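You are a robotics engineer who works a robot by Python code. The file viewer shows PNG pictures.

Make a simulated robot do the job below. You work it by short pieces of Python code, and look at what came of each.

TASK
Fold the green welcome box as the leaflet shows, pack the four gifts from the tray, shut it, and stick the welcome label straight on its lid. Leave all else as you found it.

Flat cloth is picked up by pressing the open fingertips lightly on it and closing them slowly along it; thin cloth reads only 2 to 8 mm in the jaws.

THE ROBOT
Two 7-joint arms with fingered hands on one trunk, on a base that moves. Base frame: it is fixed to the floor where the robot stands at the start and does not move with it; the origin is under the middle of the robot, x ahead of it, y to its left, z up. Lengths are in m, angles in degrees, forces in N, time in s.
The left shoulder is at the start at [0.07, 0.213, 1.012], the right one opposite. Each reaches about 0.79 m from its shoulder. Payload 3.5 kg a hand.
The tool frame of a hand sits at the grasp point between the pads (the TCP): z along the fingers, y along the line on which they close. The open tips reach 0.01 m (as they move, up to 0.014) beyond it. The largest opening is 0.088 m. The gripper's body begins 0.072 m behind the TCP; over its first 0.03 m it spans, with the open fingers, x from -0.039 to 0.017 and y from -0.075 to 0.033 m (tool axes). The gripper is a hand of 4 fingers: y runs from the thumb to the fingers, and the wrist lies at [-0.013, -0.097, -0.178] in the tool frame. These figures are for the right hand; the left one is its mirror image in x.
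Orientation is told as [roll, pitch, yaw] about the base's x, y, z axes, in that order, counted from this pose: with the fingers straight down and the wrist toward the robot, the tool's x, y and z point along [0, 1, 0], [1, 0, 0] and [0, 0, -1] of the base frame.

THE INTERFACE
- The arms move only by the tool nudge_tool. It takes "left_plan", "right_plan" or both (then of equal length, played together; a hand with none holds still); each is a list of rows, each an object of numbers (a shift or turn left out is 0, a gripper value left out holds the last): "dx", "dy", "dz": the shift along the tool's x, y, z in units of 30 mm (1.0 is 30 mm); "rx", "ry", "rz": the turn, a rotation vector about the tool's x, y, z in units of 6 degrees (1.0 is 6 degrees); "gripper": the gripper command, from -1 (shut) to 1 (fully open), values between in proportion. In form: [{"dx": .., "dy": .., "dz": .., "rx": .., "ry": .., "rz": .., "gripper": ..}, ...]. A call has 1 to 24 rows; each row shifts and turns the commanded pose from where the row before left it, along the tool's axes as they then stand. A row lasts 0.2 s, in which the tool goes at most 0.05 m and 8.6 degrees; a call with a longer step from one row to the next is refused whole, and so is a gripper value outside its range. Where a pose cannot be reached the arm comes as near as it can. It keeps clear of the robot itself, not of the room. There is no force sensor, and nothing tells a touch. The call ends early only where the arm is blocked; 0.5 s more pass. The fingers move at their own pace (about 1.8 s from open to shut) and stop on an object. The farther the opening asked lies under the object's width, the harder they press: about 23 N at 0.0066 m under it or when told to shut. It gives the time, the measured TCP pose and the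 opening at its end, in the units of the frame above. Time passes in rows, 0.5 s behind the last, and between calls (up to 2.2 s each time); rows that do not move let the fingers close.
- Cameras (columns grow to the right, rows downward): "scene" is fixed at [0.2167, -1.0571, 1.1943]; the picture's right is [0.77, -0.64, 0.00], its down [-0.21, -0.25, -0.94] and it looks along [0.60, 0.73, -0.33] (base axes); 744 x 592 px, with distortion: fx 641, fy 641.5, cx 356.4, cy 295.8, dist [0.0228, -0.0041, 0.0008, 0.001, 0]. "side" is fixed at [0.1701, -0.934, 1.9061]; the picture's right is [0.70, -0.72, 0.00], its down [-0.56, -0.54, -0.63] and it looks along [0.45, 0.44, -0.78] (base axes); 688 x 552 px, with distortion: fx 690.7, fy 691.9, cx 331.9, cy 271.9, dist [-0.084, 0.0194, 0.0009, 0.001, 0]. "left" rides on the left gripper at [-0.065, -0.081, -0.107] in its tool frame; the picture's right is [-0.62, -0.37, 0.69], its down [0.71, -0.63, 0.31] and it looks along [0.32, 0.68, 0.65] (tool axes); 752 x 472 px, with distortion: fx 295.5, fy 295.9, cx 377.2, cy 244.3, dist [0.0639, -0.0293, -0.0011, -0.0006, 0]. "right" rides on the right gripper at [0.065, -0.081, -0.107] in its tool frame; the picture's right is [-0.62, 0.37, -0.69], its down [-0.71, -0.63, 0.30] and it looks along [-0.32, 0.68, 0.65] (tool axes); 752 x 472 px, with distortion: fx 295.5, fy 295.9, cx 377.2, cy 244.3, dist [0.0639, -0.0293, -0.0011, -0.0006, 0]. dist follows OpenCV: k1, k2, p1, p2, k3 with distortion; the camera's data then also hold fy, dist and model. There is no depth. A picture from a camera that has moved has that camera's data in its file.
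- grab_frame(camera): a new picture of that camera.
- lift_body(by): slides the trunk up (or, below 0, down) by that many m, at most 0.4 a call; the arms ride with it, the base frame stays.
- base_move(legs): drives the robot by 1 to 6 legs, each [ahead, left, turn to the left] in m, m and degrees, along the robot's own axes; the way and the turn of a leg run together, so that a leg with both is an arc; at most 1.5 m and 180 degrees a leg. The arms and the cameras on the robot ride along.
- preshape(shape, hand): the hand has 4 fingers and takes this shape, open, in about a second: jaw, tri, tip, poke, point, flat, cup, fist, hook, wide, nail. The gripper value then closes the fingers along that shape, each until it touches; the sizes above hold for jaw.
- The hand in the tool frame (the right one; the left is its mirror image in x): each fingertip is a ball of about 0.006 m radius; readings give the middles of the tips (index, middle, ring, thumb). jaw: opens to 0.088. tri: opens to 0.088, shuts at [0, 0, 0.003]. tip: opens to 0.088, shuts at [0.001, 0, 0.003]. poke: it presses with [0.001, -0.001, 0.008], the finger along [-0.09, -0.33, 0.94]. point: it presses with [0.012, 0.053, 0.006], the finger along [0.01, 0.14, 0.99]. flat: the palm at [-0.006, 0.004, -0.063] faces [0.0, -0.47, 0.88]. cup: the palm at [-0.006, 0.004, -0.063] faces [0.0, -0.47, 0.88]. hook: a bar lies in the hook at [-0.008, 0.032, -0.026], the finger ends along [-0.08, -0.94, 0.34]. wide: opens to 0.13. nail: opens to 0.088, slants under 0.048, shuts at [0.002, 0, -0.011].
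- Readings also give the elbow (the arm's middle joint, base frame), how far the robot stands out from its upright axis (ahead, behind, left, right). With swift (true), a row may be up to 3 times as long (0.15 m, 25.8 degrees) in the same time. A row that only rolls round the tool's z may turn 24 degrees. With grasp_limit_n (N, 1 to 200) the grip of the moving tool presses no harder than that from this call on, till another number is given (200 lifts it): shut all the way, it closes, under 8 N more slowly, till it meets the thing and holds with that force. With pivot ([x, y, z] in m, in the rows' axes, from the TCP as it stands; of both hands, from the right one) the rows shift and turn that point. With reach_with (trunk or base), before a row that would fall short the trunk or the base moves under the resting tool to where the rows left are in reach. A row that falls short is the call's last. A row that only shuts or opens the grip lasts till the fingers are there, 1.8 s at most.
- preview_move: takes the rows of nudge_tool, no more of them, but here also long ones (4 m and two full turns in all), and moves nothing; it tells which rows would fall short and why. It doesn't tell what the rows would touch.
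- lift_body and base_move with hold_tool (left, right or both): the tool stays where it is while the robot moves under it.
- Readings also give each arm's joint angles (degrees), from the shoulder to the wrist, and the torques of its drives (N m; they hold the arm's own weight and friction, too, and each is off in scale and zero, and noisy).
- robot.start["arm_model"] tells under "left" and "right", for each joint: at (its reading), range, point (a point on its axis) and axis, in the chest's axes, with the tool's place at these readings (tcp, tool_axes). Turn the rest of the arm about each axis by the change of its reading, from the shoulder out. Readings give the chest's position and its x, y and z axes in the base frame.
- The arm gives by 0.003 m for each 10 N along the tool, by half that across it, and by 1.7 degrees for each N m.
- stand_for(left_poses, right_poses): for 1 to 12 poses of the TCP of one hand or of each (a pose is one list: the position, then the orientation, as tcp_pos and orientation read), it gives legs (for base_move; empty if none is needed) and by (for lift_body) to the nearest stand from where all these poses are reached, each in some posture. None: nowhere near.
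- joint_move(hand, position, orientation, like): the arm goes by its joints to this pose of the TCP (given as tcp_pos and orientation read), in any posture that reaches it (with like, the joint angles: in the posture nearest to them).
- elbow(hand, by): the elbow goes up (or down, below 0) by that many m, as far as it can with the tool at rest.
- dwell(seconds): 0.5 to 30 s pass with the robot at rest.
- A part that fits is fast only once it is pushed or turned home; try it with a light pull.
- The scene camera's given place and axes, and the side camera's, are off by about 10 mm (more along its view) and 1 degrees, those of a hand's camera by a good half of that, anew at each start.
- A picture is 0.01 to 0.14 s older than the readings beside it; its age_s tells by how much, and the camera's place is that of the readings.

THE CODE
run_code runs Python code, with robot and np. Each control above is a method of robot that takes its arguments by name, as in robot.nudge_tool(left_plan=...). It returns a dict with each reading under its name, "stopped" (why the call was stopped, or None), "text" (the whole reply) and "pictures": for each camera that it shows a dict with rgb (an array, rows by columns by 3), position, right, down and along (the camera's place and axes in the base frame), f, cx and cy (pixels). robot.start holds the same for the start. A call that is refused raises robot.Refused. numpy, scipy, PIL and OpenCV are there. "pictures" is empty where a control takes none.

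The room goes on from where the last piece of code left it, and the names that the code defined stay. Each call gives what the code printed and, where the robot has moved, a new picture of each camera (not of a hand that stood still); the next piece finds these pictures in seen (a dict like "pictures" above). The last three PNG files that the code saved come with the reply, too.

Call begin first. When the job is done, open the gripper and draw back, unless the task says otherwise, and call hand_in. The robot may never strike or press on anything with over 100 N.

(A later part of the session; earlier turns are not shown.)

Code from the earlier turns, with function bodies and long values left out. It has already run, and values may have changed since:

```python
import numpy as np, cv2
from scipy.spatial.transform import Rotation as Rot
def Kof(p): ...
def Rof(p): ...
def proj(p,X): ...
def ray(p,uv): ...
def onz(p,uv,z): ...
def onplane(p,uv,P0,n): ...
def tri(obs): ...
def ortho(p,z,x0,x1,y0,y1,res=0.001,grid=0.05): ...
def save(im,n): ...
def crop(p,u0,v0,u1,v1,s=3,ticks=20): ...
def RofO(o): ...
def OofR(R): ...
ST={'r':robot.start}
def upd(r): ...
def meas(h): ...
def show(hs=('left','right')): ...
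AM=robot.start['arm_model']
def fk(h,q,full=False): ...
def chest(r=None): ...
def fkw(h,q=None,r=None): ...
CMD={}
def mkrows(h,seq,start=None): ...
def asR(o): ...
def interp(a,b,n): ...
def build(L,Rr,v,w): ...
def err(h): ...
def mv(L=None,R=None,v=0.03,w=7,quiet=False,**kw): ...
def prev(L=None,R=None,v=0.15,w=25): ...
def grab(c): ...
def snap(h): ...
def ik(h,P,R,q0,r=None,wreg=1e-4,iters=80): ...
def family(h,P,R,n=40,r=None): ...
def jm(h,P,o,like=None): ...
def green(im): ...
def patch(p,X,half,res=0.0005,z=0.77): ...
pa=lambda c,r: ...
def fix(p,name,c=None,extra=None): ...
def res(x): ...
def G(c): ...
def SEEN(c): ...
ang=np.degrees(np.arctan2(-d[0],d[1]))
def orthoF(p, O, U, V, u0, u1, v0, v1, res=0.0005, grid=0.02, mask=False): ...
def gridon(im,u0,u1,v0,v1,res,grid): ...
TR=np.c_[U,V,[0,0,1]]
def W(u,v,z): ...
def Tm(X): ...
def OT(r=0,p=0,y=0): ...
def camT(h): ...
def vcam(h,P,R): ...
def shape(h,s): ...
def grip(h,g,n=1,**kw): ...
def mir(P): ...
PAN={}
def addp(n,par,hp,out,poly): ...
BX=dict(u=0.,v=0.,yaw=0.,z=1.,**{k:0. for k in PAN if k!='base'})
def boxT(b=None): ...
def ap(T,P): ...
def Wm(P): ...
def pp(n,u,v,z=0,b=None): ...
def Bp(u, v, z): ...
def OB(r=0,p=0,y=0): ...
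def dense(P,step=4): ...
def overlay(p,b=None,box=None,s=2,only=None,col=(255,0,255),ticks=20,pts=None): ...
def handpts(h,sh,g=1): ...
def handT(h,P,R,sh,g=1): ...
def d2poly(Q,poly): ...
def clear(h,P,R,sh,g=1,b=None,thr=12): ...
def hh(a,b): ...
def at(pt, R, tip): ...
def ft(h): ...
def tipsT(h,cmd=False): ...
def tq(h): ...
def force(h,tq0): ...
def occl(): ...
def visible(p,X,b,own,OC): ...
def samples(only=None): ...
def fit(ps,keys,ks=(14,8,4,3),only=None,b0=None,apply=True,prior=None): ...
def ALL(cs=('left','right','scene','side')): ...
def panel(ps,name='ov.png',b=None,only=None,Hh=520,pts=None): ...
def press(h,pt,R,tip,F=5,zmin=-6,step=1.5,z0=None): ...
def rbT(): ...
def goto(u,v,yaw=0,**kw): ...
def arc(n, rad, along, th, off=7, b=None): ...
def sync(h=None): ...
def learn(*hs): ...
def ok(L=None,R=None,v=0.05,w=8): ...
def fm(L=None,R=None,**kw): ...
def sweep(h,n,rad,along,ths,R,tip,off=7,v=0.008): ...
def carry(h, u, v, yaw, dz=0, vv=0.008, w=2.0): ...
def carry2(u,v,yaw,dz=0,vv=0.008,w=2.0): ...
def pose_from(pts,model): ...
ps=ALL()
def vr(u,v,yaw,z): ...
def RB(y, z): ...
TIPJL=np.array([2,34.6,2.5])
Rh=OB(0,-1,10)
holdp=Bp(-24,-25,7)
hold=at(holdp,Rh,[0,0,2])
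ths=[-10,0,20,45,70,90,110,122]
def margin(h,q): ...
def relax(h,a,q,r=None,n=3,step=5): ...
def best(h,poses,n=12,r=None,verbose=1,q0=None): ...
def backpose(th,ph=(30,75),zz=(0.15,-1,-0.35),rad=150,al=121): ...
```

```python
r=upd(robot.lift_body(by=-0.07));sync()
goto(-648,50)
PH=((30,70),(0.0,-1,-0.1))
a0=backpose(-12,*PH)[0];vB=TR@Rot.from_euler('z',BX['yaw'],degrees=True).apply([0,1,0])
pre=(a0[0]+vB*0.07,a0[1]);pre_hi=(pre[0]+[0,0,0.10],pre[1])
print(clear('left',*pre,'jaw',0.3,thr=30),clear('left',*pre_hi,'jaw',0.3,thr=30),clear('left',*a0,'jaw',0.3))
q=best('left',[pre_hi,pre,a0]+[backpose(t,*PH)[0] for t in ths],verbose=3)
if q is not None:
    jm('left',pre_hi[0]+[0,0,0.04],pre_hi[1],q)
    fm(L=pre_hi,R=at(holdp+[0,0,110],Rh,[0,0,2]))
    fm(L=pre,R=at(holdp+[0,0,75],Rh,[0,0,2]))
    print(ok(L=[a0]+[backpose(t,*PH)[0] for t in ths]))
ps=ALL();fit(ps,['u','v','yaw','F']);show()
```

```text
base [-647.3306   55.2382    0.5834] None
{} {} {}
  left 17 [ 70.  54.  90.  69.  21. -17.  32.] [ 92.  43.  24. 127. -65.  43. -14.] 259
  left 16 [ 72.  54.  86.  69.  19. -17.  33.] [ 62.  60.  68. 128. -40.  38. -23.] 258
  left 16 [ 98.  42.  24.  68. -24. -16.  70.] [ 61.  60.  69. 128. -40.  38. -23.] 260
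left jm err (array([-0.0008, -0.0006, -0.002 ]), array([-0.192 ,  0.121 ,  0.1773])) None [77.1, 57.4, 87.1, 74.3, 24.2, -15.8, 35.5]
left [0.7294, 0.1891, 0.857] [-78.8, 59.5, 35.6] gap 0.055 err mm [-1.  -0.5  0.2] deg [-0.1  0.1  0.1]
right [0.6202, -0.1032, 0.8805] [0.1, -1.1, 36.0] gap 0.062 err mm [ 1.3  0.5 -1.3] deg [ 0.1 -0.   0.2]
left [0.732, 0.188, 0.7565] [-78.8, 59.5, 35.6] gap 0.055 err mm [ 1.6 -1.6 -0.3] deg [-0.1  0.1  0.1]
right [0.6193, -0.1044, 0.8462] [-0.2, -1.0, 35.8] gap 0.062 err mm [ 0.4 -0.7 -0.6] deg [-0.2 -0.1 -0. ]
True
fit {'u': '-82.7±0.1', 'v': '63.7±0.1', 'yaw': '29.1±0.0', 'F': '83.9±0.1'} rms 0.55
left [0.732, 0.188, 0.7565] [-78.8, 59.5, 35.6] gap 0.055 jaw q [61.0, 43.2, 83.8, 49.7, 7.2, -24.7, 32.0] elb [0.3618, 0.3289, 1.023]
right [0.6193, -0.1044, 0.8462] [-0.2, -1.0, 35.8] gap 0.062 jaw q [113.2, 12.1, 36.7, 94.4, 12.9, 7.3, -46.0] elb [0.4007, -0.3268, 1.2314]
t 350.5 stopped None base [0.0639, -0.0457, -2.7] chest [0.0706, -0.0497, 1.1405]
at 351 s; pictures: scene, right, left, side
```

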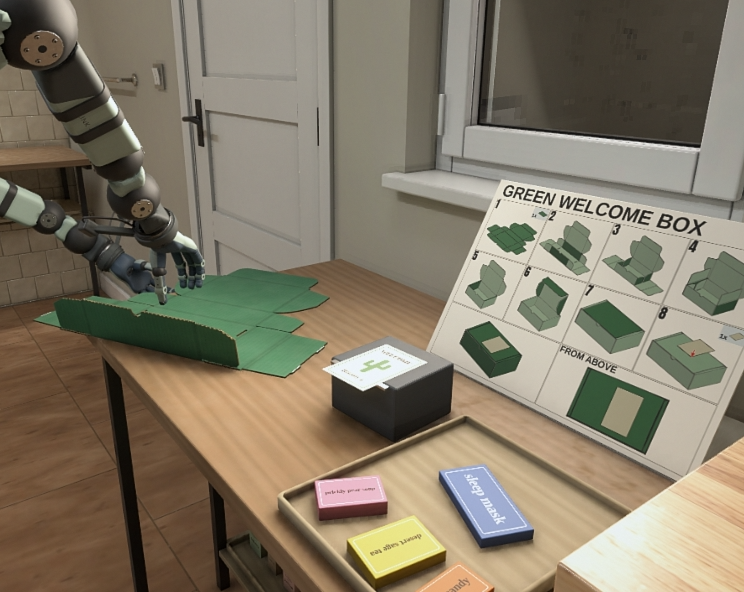

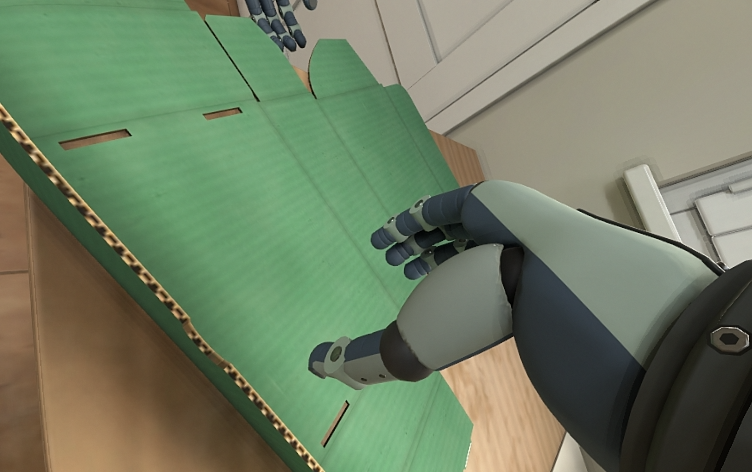

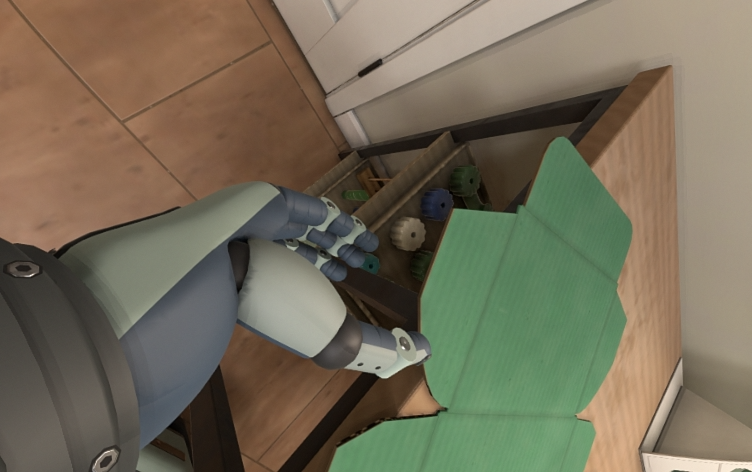

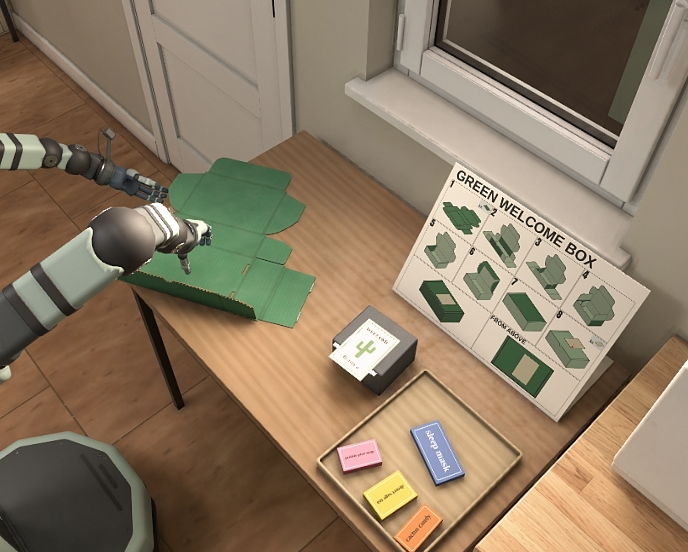

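```python
holdp=Bp(-22,-20,7);fm(R=at(holdp+[0,0,20],Rh,[0,0,2]),v=0.015)
rp=press('right',holdp,Rh,[0,0,2],F=8,zmin=-7)
a0=backpose(-9,*PH)[0];print(clear('left',*a0,'jaw',0.3,thr=20))
fm(L=a0,v=0.012)
mv(L=[backpose(t,*PH)[0] for t in(0,5,10,15,20)],v=0.008)
BX['B']=20;ps=ALL();fit(ps,['u','v','yaw','B','lid','WL'],ks=(25,14,8,4,3));panel(ps,'a.png')
mv(L=[backpose(t,*PH)[0] for t in(28,36,45)],v=0.01)
BX['B']+=25;ps=ALL();fit(ps,['u','v','yaw','B','lid','WL'],ks=(25,14,8,4,3));panel(ps)
```

```text
right [0.617, -0.1004, 0.7924] [-0.3, -1.0, 35.9] gap 0.062 err mm [ 0.1 -3.2  0.6] deg [-0.2 -0.2  0.1]
right pressed dz -4.0 F [-2.4 -2.4 11.1]
{'WL': (16.6, 'index'), 'table': (15.1, 'ring')}
left [0.7617, 0.1296, 0.7633] [-78.9, 59.0, 35.6] gap 0.055 err mm [ 0.8  1.2 -1.1] deg [ 0.  -0.1  0.2]
left [0.7518, 0.125, 0.8374] [-80.5, 50.8, 33.1] gap 0.0569 err mm [-1.6 -0.1  0.6] deg [ 0.2  0.3 -0.1]
fit {'u': '-81.3±0.1', 'v': '64.6±0.2', 'yaw': '28.7±0.1', 'B': '14.3±0.3', 'lid': '10.2±0.5', 'WL': '5.6±0.6'} rms 0.66
left [0.7229, 0.1104, 0.8899] [-82.0, 43.7, 31.1] gap 0.0559 err mm [-0.9  0.5 -0.4] deg [-0.1  0.4  0.2]
fit {'u': '-80.6±0.1', 'v': '64.1±0.2', 'yaw': '28.5±0.0', 'B': '38.5±0.3', 'lid': '10.1±0.4', 'WL': '3.1±0.9'} rms 0.58
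at 363 s; pictures: scene, right, left, side, a.png, ov.png
```

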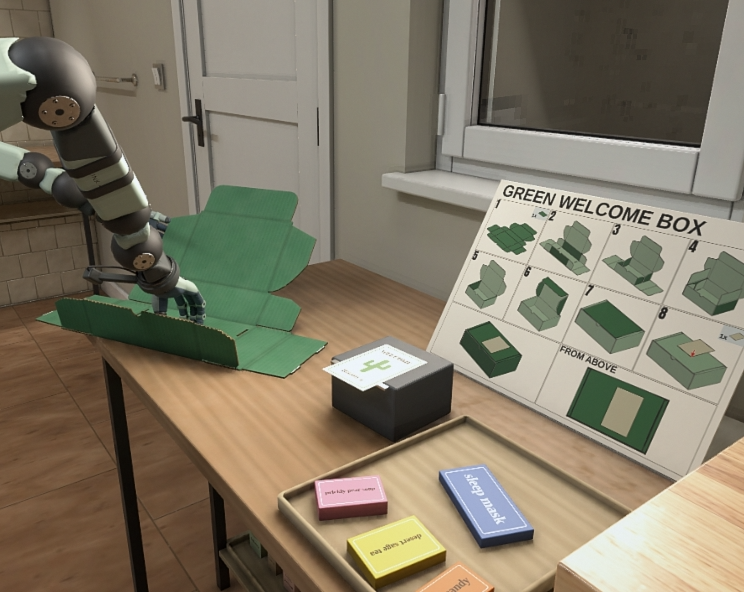

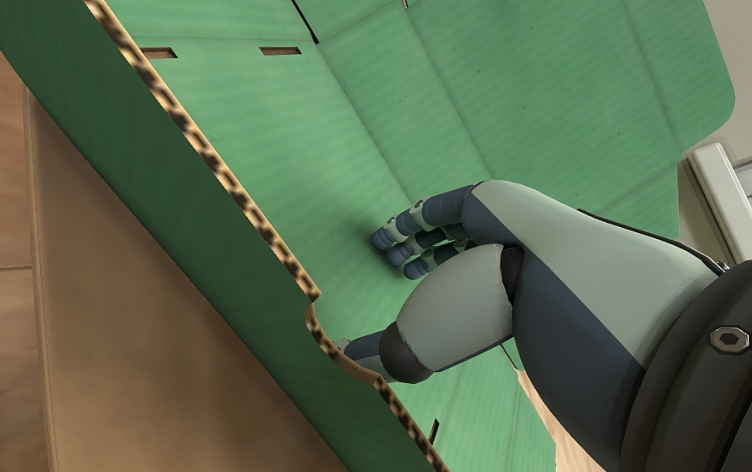

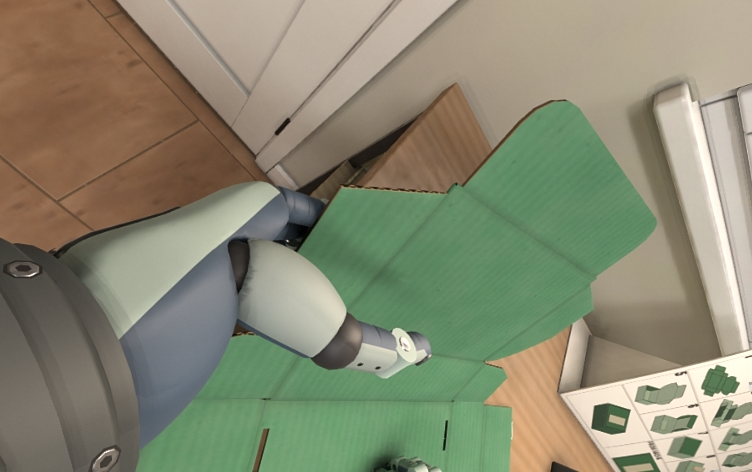

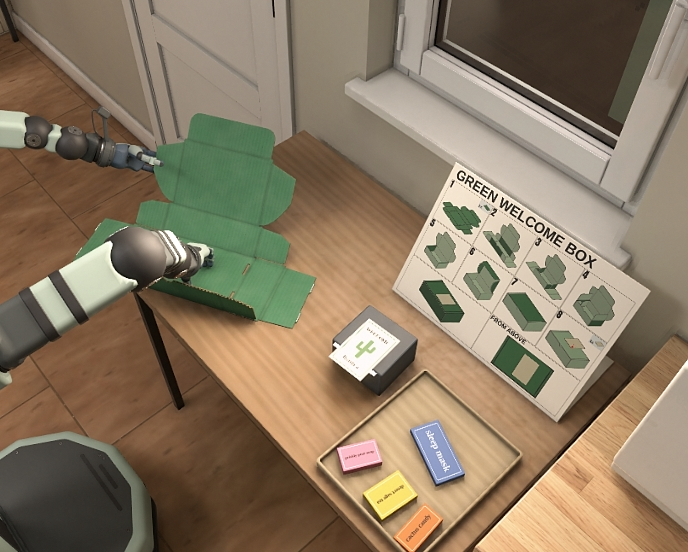

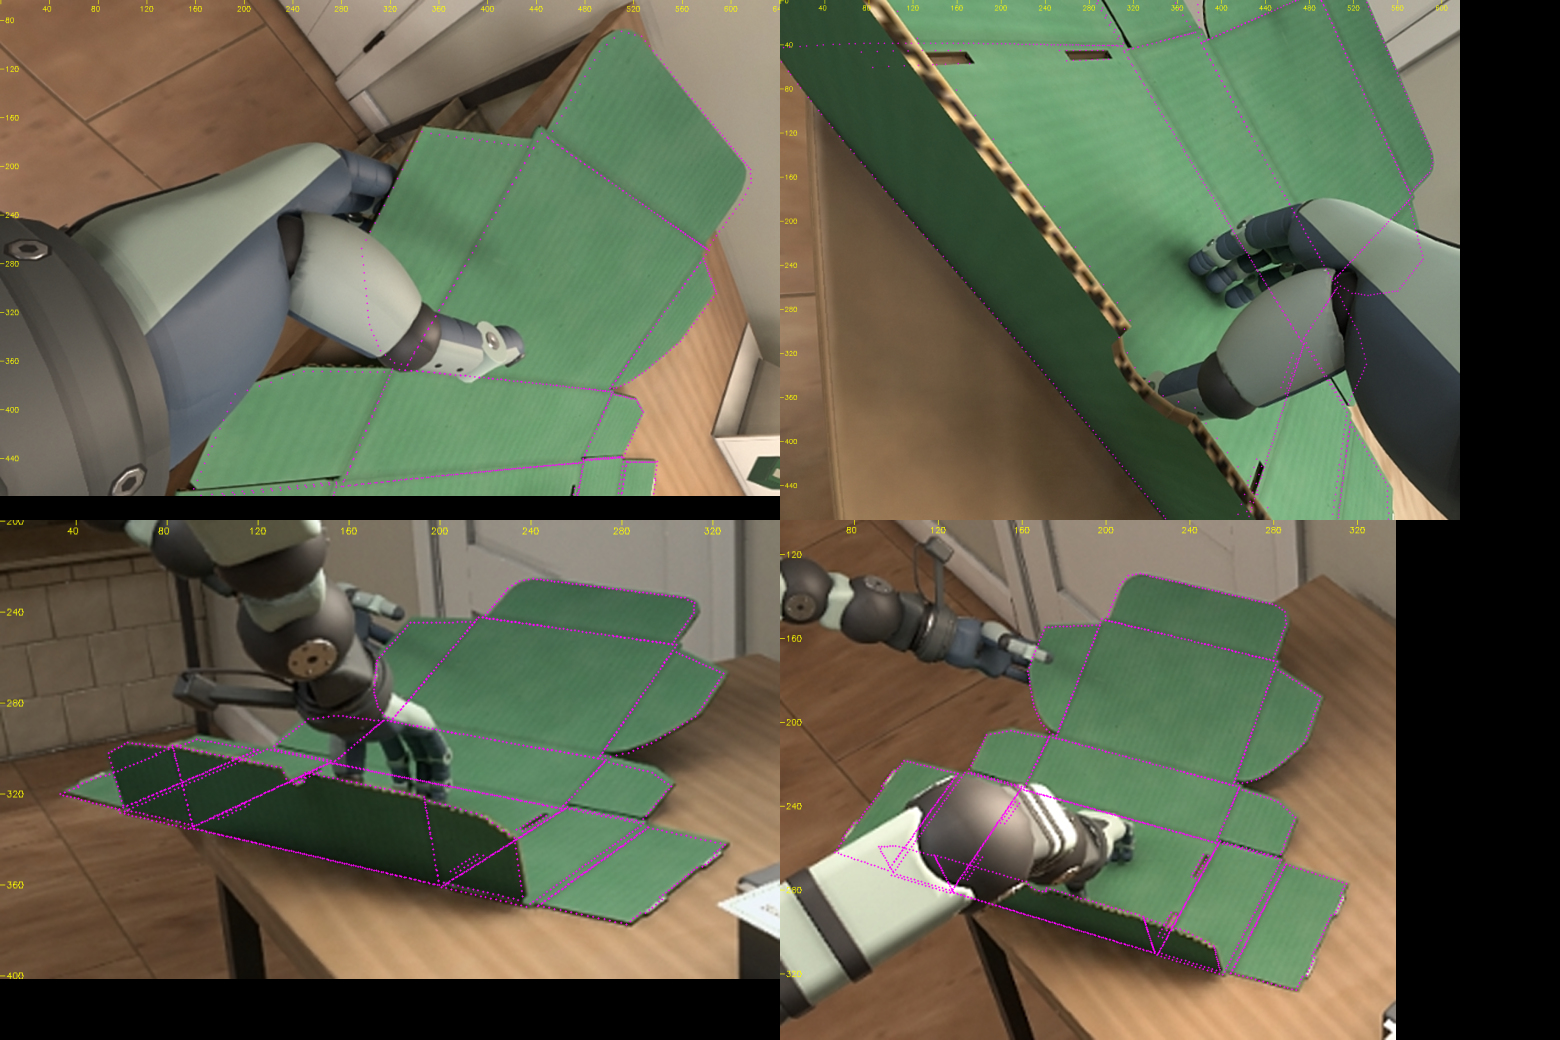

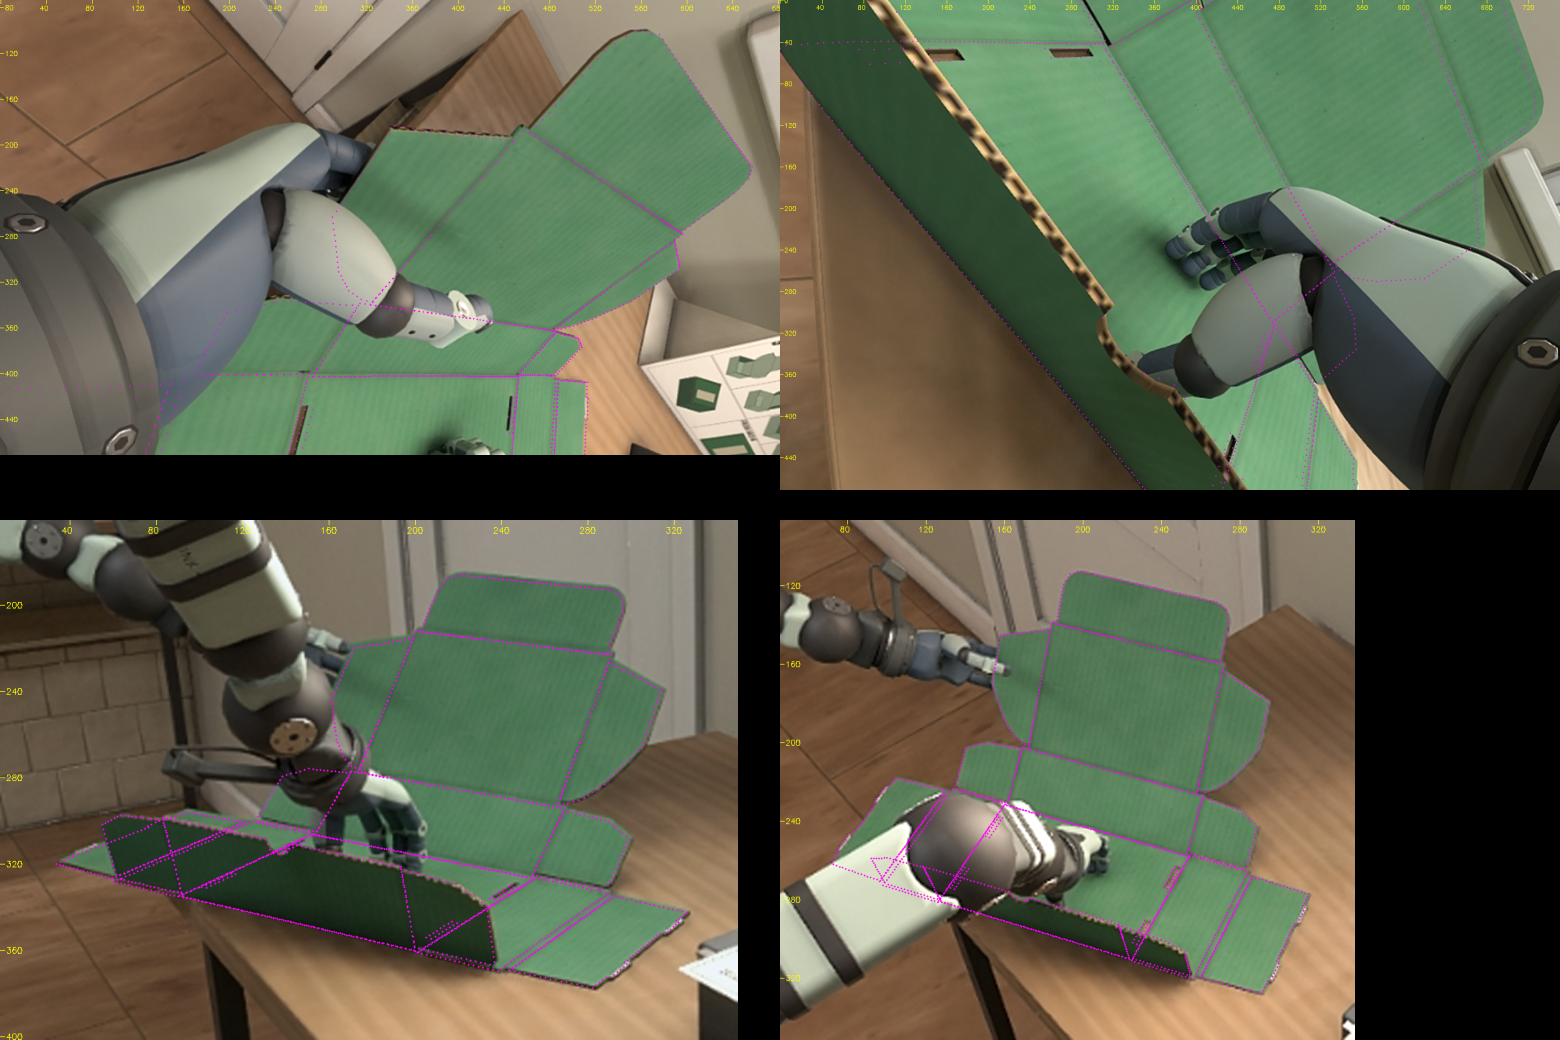

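```python
def armclear(h,q,b=None,r=None,thr=25):
    P,R,pts,axs=fkw(h,q,r);A=Tm(pts);Q=np.vstack([np.linspace(A[3],A[4],14),np.linspace(A[4],A[5],5)]);T=boxT(b);o={}
    for k,p in PAN.items():
        d=(d2poly(ap(np.linalg.inv(T[k]),Q),p['poly'])-48).min()
        if d<thr:o[k]=round(float(d),1)
    return o
for B_,l_ in[(90,15),(100,15),(121,12)]:
    bb=dict(BX,B=B_,lid=l_,WL=8);print(B_,'now',clear('right',*CMD['right'],'jaw',0.4,b=bb),armclear('right',ST['r']['right_joint angles'],bb))
bb=dict(BX,B=121,lid=12,WL=8)
for nm,pt,R_,g in[('shut',(-38,20,7),OB(0,-8,0),-1),('side',(-44,0,7),TR@Rot.from_euler('z',BX['yaw'],degrees=True).as_matrix()@Rot.from_euler('y',-14,degrees=True).as_matrix()@RofO([0,-1,90]),1),
                  ('side2',(-44,-50,7),TR@Rot.from_euler('z',BX['yaw'],degrees=True).as_matrix()@Rot.from_euler('y',-14,degrees=True).as_matrix()@RofO([0,-1,90]),1),
                  ('half',(-36,10,7),TR@Rot.from_euler('z',BX['yaw'],degrees=True).as_matrix()@Rot.from_euler('y',-8,degrees=True).as_matrix()@RofO([0,4,50]),0.2)]:
    a=at(Bp(*pt),R_,[0,0,2]);q,okk=ik('right',*a,ST['r']['right_joint angles']);q=relax('right',a,q)
    print(nm,clear('right',*a,'jaw',g,b=bb,thr=20),okk,np.round(q),armclear('right',q,bb))
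```

```text
90 now {'base': (-5.2, 'thumb'), 'F': (7.3, 'thumb'), 'table': (-3.2, 'thumb')} {}
100 now {'base': (-5.2, 'thumb'), 'F': (7.3, 'thumb'), 'table': (-3.2, 'thumb')} {}
121 now {'base': (-5.2, 'thumb'), 'F': (7.3, 'thumb'), 'lid': (-2.3, 'flange'), 'tuck': (-15.6, 'wrist'), 'table': (-3.2, 'thumb')} {'lid': 15.7, 'tuck': -19.5}
shut {'base': (-3.0, 'thumb'), 'F': (-0.5, 'thumb'), 'lid': (17.6, 'middle'), 'table': (-1.0, 'thumb')} True [ 94.  13.  48.  97.  18.  35. -46.] {'tuck': 18.4}
side {'base': (-1.4, 'index'), 'F': (6.2, 'palm'), 'lid': (-19.9, 'flange'), 'tuck': (-41.6, 'wrist'), 'WR': (-10.3, 'wrist'), 'table': (0.6, 'index')} True [  97.    6.   26.   67.  -16.  -39. -115.] {'lid': -25.5, 'tuck': -47.4, 'WR': -17.6}
side2 {'base': (-1.4, 'index'), 'F': (6.2, 'palm'), 'lid': (-17.3, 'flange'), 'tuck': (-10.8, 'flange'), 'SR': (9.7, 'thumb'), 'WR': (-19.9, 'flange'), 'table': (0.6, 'index')} True [  94.   10.   25.   59.  -18.  -46. -116.] {'lid': 2.2, 'tuck': 2.0, 'WR': -5.4}
half {'base': (-1.5, 'thumb'), 'F': (10.4, 'thumb'), 'lid': (-9.7, 'flange'), 'tuck': (-28.4, 'wrist'), 'table': (0.5, 'thumb')} True [ 99.  11.  36.  81.  -0. -10. -87.] {'lid': 1.7, 'tuck': -28.9, 'WR': 22.8}
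at 363 s; pictures: none, as the robot has not moved
```

```python
def backpose2(th,rad=150,al=121,lid=10):
    phi=np.radians(np.interp(th,[-10,125],[30,70]));R=RB([np.sin(phi),0,-np.cos(phi)],[0,-1,-0.1])
    bb=dict(BX,B=th,lid=lid,WL=4);return at(pp('lid',74.5+rad,al,-9,b=bb),R,TIPJL),bb
mv(L=[backpose2(t,r_)[0] for t,r_ in((46,145),(55,138),(65,130),(75,122),(85,116),(92,112))],v=0.01)
BX['B']=92;ps=ALL();fit(ps,['u','v','yaw','B','lid','WL'],ks=(25,14,8,4,3));panel(ps)
bb=dict(BX,B=121,lid=12,WL=8)
for u0 in(-28,-33):
  for pit,g in[(-5,-0.3),(-8,-0.5),(-10,-0.6)]:
    a=at(Bp(u0,30,7),OB(0,pit,0),[0,0,2]);q,okk=ik('right',*a,ST['r']['right_joint angles']);q=relax('right',a,q)
    print(u0,pit,g,clear('right',*a,'jaw',g,b=bb,thr=20),np.round(q),armclear('right',q,bb),hh((*backpose2(121,105,117)[0],'jaw',0.3),(*a,'jaw',g)))
print(clear('left',*backpose2(121,105,117)[0],'jaw',0.3,b=bb,thr=20))
```

```text
left [0.6175, 0.06, 0.8958] [-83.2, 29.5, 28.5] gap 0.0554 err mm [0.5 1.  0.1] deg [ 0.2  0.1 -0.1]
fit {'u': '-84.2±0.1', 'v': '63.0±0.1', 'yaw': '30.4±0.0', 'B': '93.0±0.3', 'lid': '5.1±0.4', 'WL': '6.3±0.4'} rms 0.61
-28 -5 -0.3 {'base': (-3.2, 'thumb'), 'F': (10.8, 'thumb'), 'lid': (8.1, 'palm'), 'tuck': (2.3, 'wrist'), 'table': (-1.2, 'thumb')} [ 95.  10.  49.  93.  21.  29. -45.] {'tuck': -1.0} (56.3, 'thumb', 'cam')
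-28 -8 -0.5 {'base': (-4.0, 'thumb'), 'F': (8.7, 'thumb'), 'lid': (10.2, 'middle'), 'tuck': (13.3, 'wrist'), 'table': (-2.0, 'thumb')} [ 94.  12.  48.  95.  17.  33. -48.] {'tuck': 9.8} (62.1, 'thumb', 'cam')
-28 -10 -0.6 {'base': (-4.3, 'thumb'), 'F': (6.4, 'thumb'), 'lid': (11.7, 'index'), 'table': (-2.3, 'thumb')} [ 93.  13.  48.  96.  14.  36. -50.] {'tuck': 17.1} (65.5, 'thumb', 'palm')
-33 -5 -0.3 {'base': (-3.2, 'thumb'), 'F': (5.9, 'thumb'), 'lid': (11.8, 'palm'), 'tuck': (6.4, 'wrist'), 'table': (-1.2, 'thumb')} [ 95.  11.  49.  94.  21.  30. -45.] {'tuck': 3.4} (61.1, 'thumb', 'cam')
-33 -8 -0.5 {'base': (-4.0, 'thumb'), 'F': (3.7, 'thumb'), 'lid': (13.9, 'ring'), 'tuck': (17.4, 'wrist'), 'table': (-2.0, 'thumb')} [ 94.  12.  48.  96.  17.  34. -48.] {'tuck': 14.1} (65.5, 'thumb', 'palm')
-33 -10 -0.6 {'base': (-4.3, 'thumb'), 'F': (1.5, 'thumb'), 'lid': (15.4, 'index'), 'table': (-2.3, 'thumb')} [ 93.  13.  48.  97.  14.  36. -50.] {'tuck': 21.4} (66.3, 'thumb', 'palm')
{'lid': (6.4, 'middle'), 'eBL': (17.1, 'ring'), 'WL': (-7.9, 'ring')}
at 367 s; pictures: scene, left, side, ov.png
```

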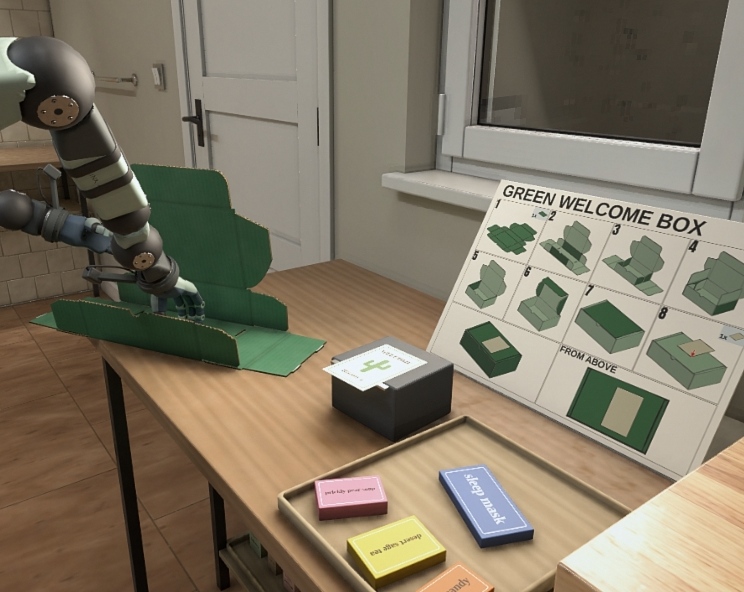

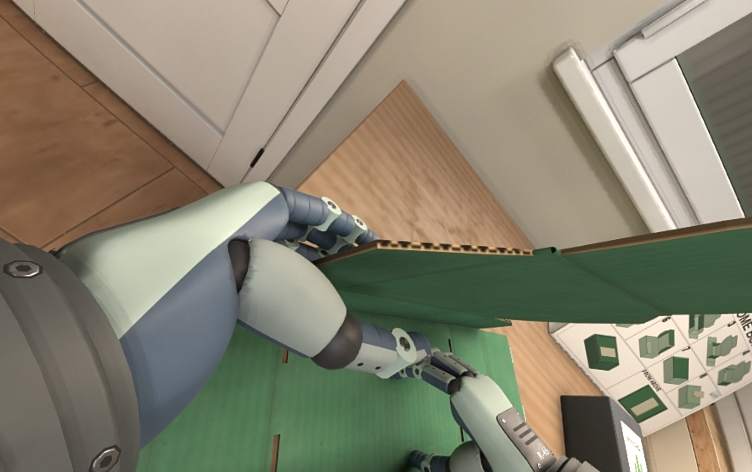

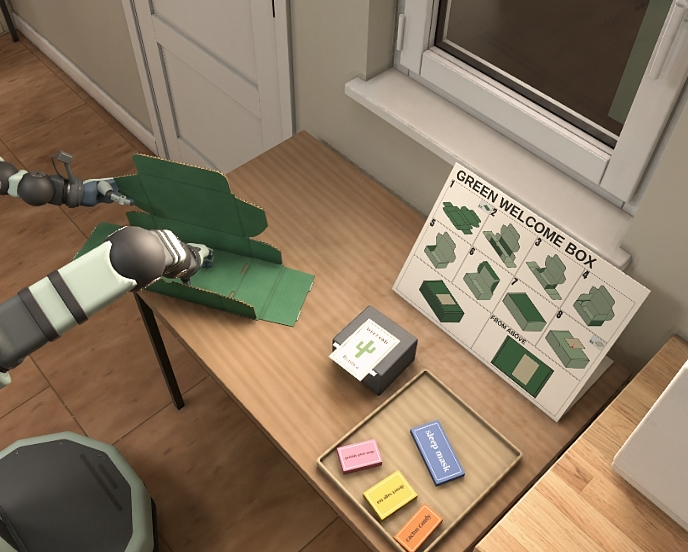

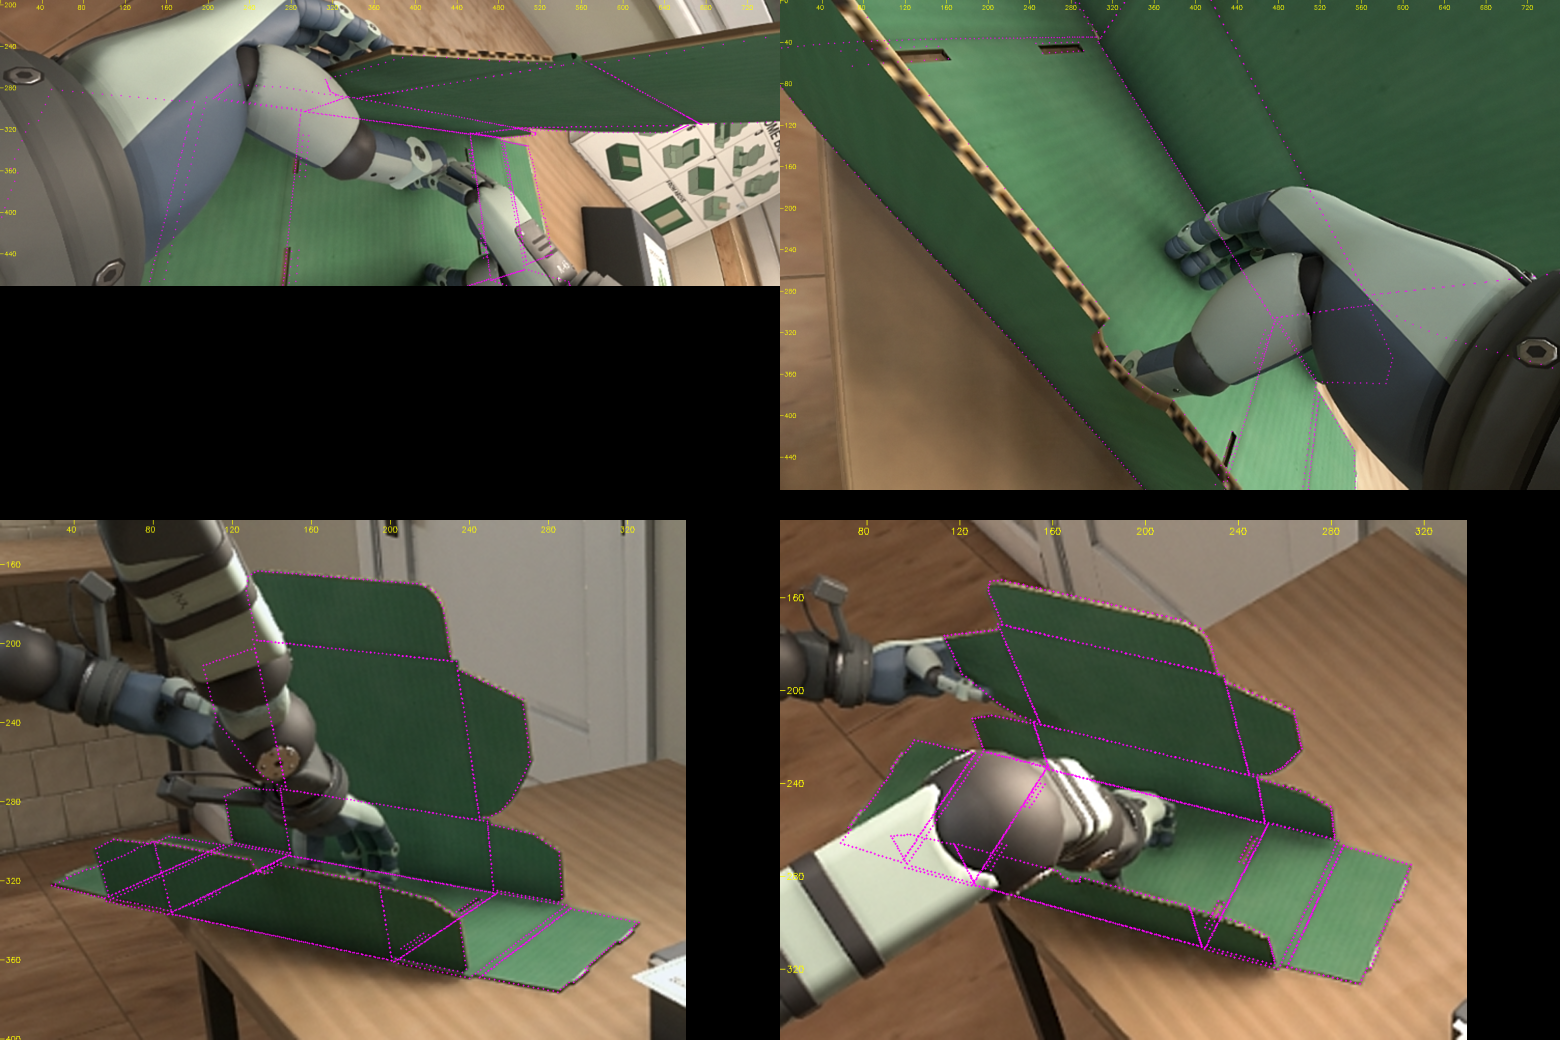

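```python
mv(L=[backpose2(t,112,lid=2)[0] for t in(85,75,65,55,48)],v=0.012)
BX.update(B=60,lid=0,WL=0);ps=ALL();fit(ps,['u','v','yaw','B','lid','WL'],ks=(30,20,14,8,4,3))
mv(R=at(rp+[0,0,20],Rh,[0,0,2]),v=0.01,quiet=True);grip('right',-0.1)
Rh=OB(0,-3.5,5)
fm(R=at(Bp(-28,20,25),Rh,[0,0,2]))
rp=press('right',Bp(-28,20,8),Rh,[0,0,2],F=10,zmin=-7.5)
ps=ALL();fit(ps,['u','v','yaw','B','lid','WL'])
mv(L=[backpose2(t,110,119,lid=6)[0] for t in(55,65,75,85,95,103)],v=0.012)
BX.update(B=103,lid=6,WL=5);ps=ALL();fit(ps,['u','v','yaw','B','lid','WL'],ks=(25,14,8,4,3))
mv(L=[backpose2(t,110,119,lid=6)[0] for t in(108,113,117)],v=0.008)
BX.update(B=117);ps=ALL();fit(ps,['u','v','yaw','B','lid','WL'],ks=(25,14,8,4,3));panel(ps)
print(clear('right',*CMD['right'],'jaw',-0.1,thr=20),armclear('right',ST['r']['right_joint angles']))
```

```text
left [0.6896, 0.0972, 0.8681] [-82.0, 42.5, 32.2] gap 0.0554 err mm [1.4 0.  0.8] deg [ 0.1  0.2 -0.3]
fit {'u': '-85.1±0.1', 'v': '63.1±0.1', 'yaw': '30.5±0.0', 'B': '50.6±0.3', 'lid': '1.9±0.4', 'WL': '-4.9±0.6'} rms 0.59
right [0.5919, -0.0663, 0.7895] [-0.2, -3.6, 32.2] gap 0.0393 err mm [ 0.4 -1.2 -0.3] deg [-0.1 -0.2 -0. ]
right pressed dz -5.5 F [-3.2 -1.1 15. ]
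fit {'u': '-85.2±0.1', 'v': '63.7±0.1', 'yaw': '30.4±0.0', 'B': '51.1±0.3', 'lid': '0.9±0.4', 'WL': '1.0±0.8'} rms 0.58
left [0.5918, 0.0495, 0.8905] [-83.3, 26.3, 30.3] gap 0.0554 err mm [-0.4  1.4  0.4] deg [0.2 0.2 0.2]
fit {'u': '-85.0±0.1', 'v': '62.9±0.2', 'yaw': '30.3±0.0', 'B': '109.0±0.2', 'lid': '2.5±0.3', 'WL': '4.1±0.2'} rms 0.69
left [0.5673, 0.0369, 0.8801] [-84.0, 21.7, 29.5] gap 0.0592 err mm [-1.3  1.6  0.4] deg [ 0.1 -0.5  0.2]
fit {'u': '-84.8±0.1', 'v': '62.6±0.2', 'yaw': '30.3±0.0', 'B': '119.3±0.2', 'lid': '5.7±0.3', 'WL': '184.2±0.4'} rms 0.87
{'base': (-6.8, 'thumb'), 'F': (10.7, 'thumb'), 'lid': (16.1, 'ring'), 'table': (-5.2, 'thumb')} {'tuck': 22.0}
at 381 s; pictures: scene, right, left, side, ov.png
```

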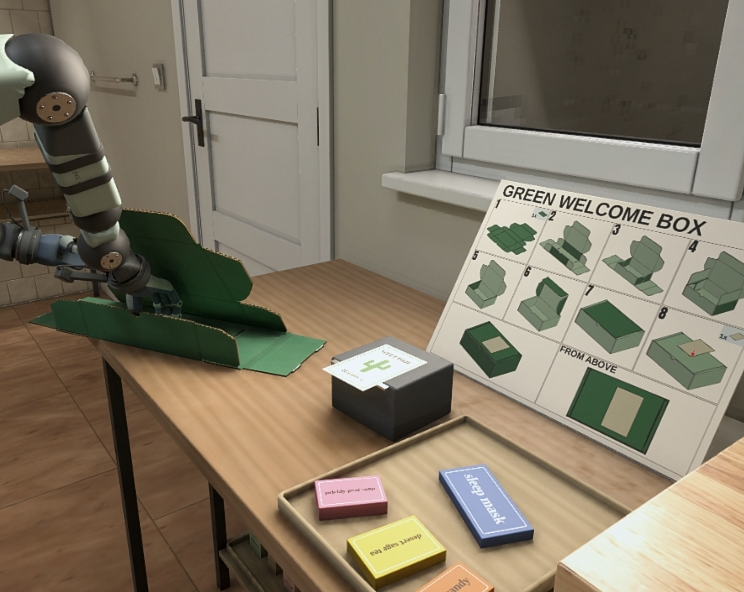

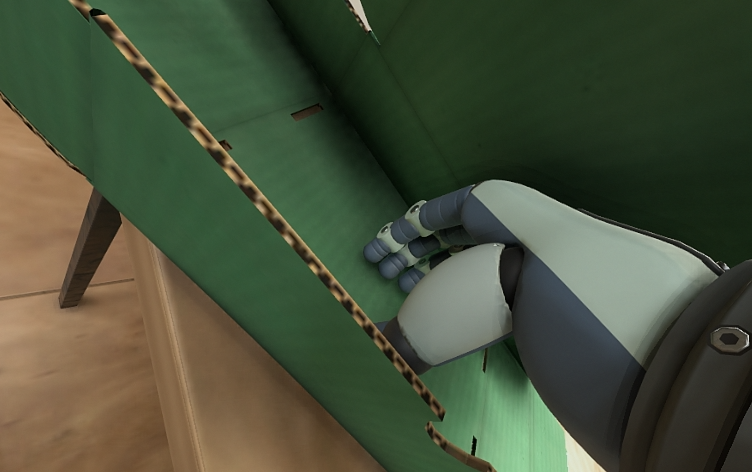

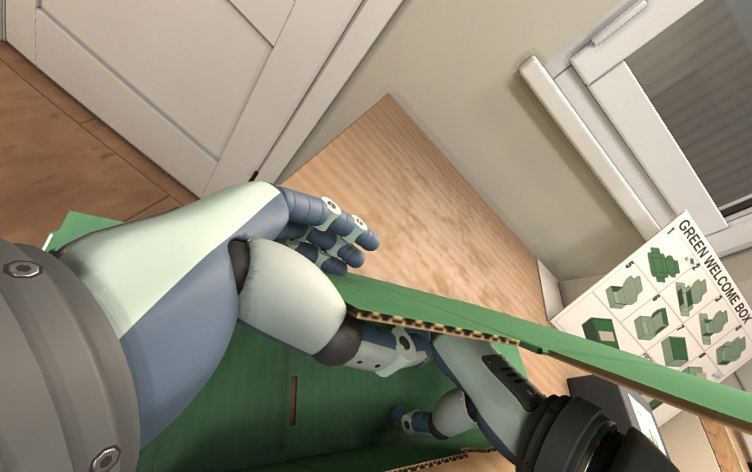

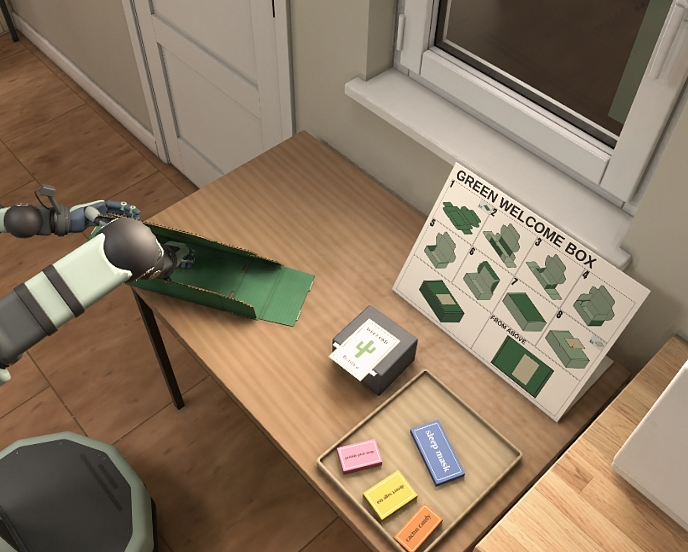

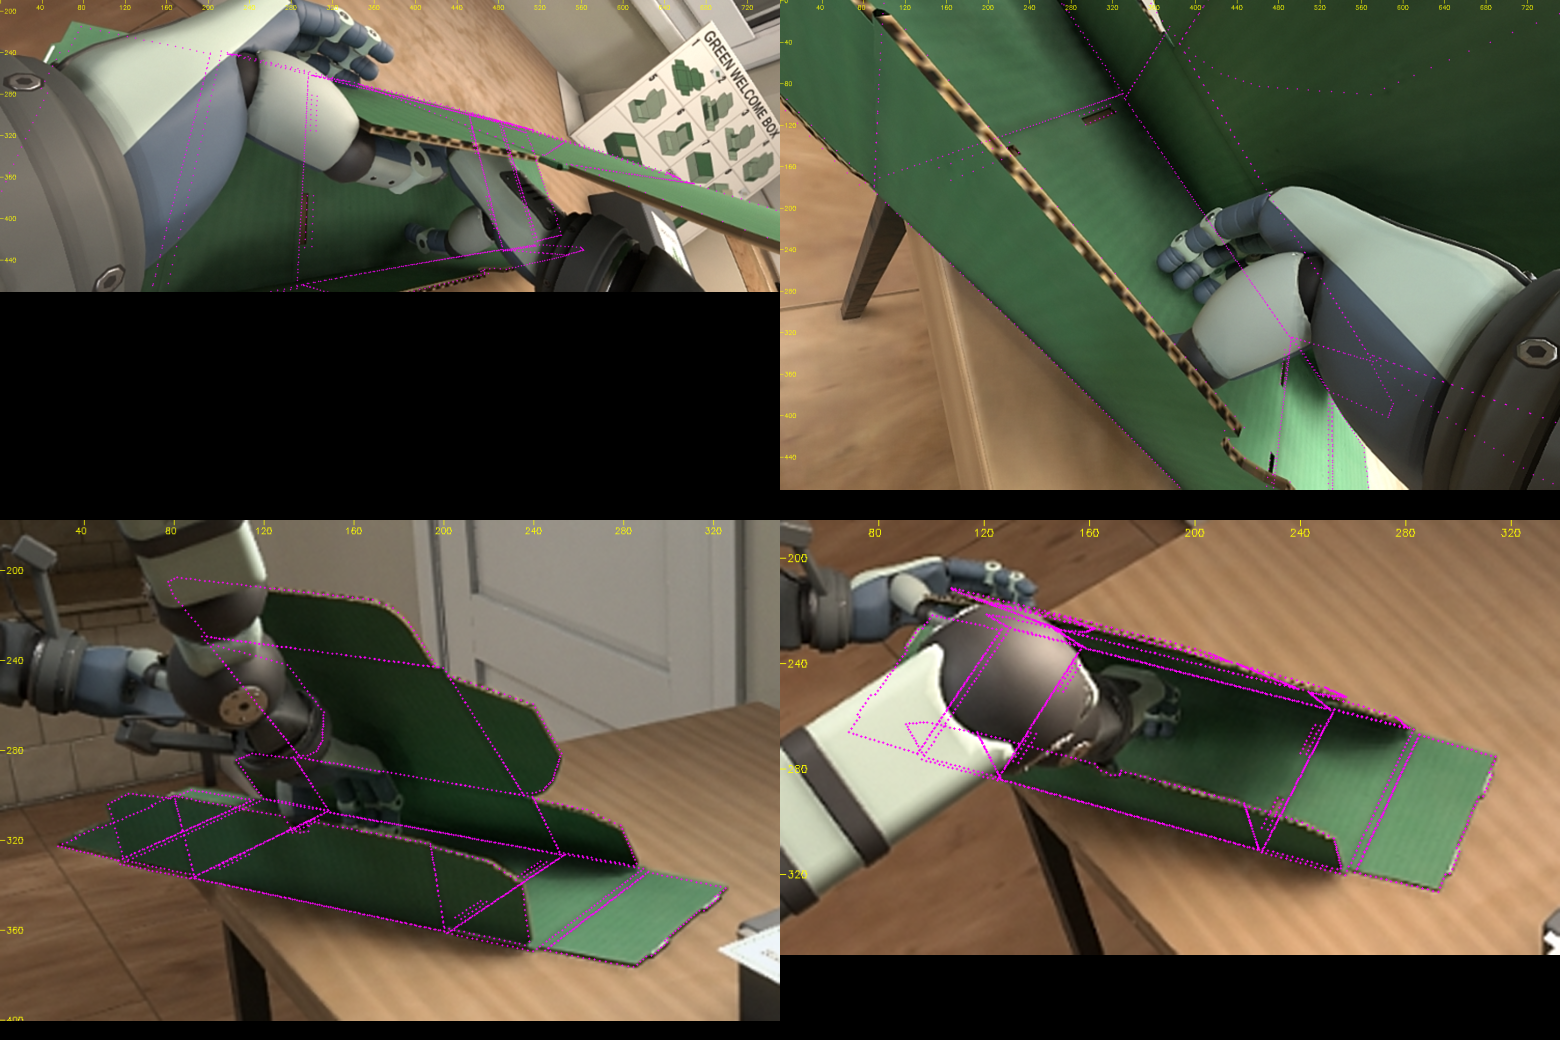

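```python
BX['WL']=3
mv(L=[backpose2(t,110,119,lid=3)[0] for t in(110,100,90,80,70,62)],v=0.012)
BX.update(B=84,lid=0,WL=0);ps=ALL();fit(ps,['u','v','yaw','B','lid','F'],ks=(30,20,14,8,4,3));panel(ps)
```

```text
left [0.6657, 0.0845, 0.881] [-82.7, 38.1, 31.6] gap 0.0591 err mm [-0.9  0.4 -0.3] deg [ 0.1 -0.2  0. ]
fit {'u': '-84.1±0.1', 'v': '62.5±0.2', 'yaw': '30.6±0.0', 'B': '83.7±0.3', 'lid': '-4.4±0.5', 'F': '81.4±0.1'} rms 0.61
at 385 s; pictures: scene, left, side, ov.png
```

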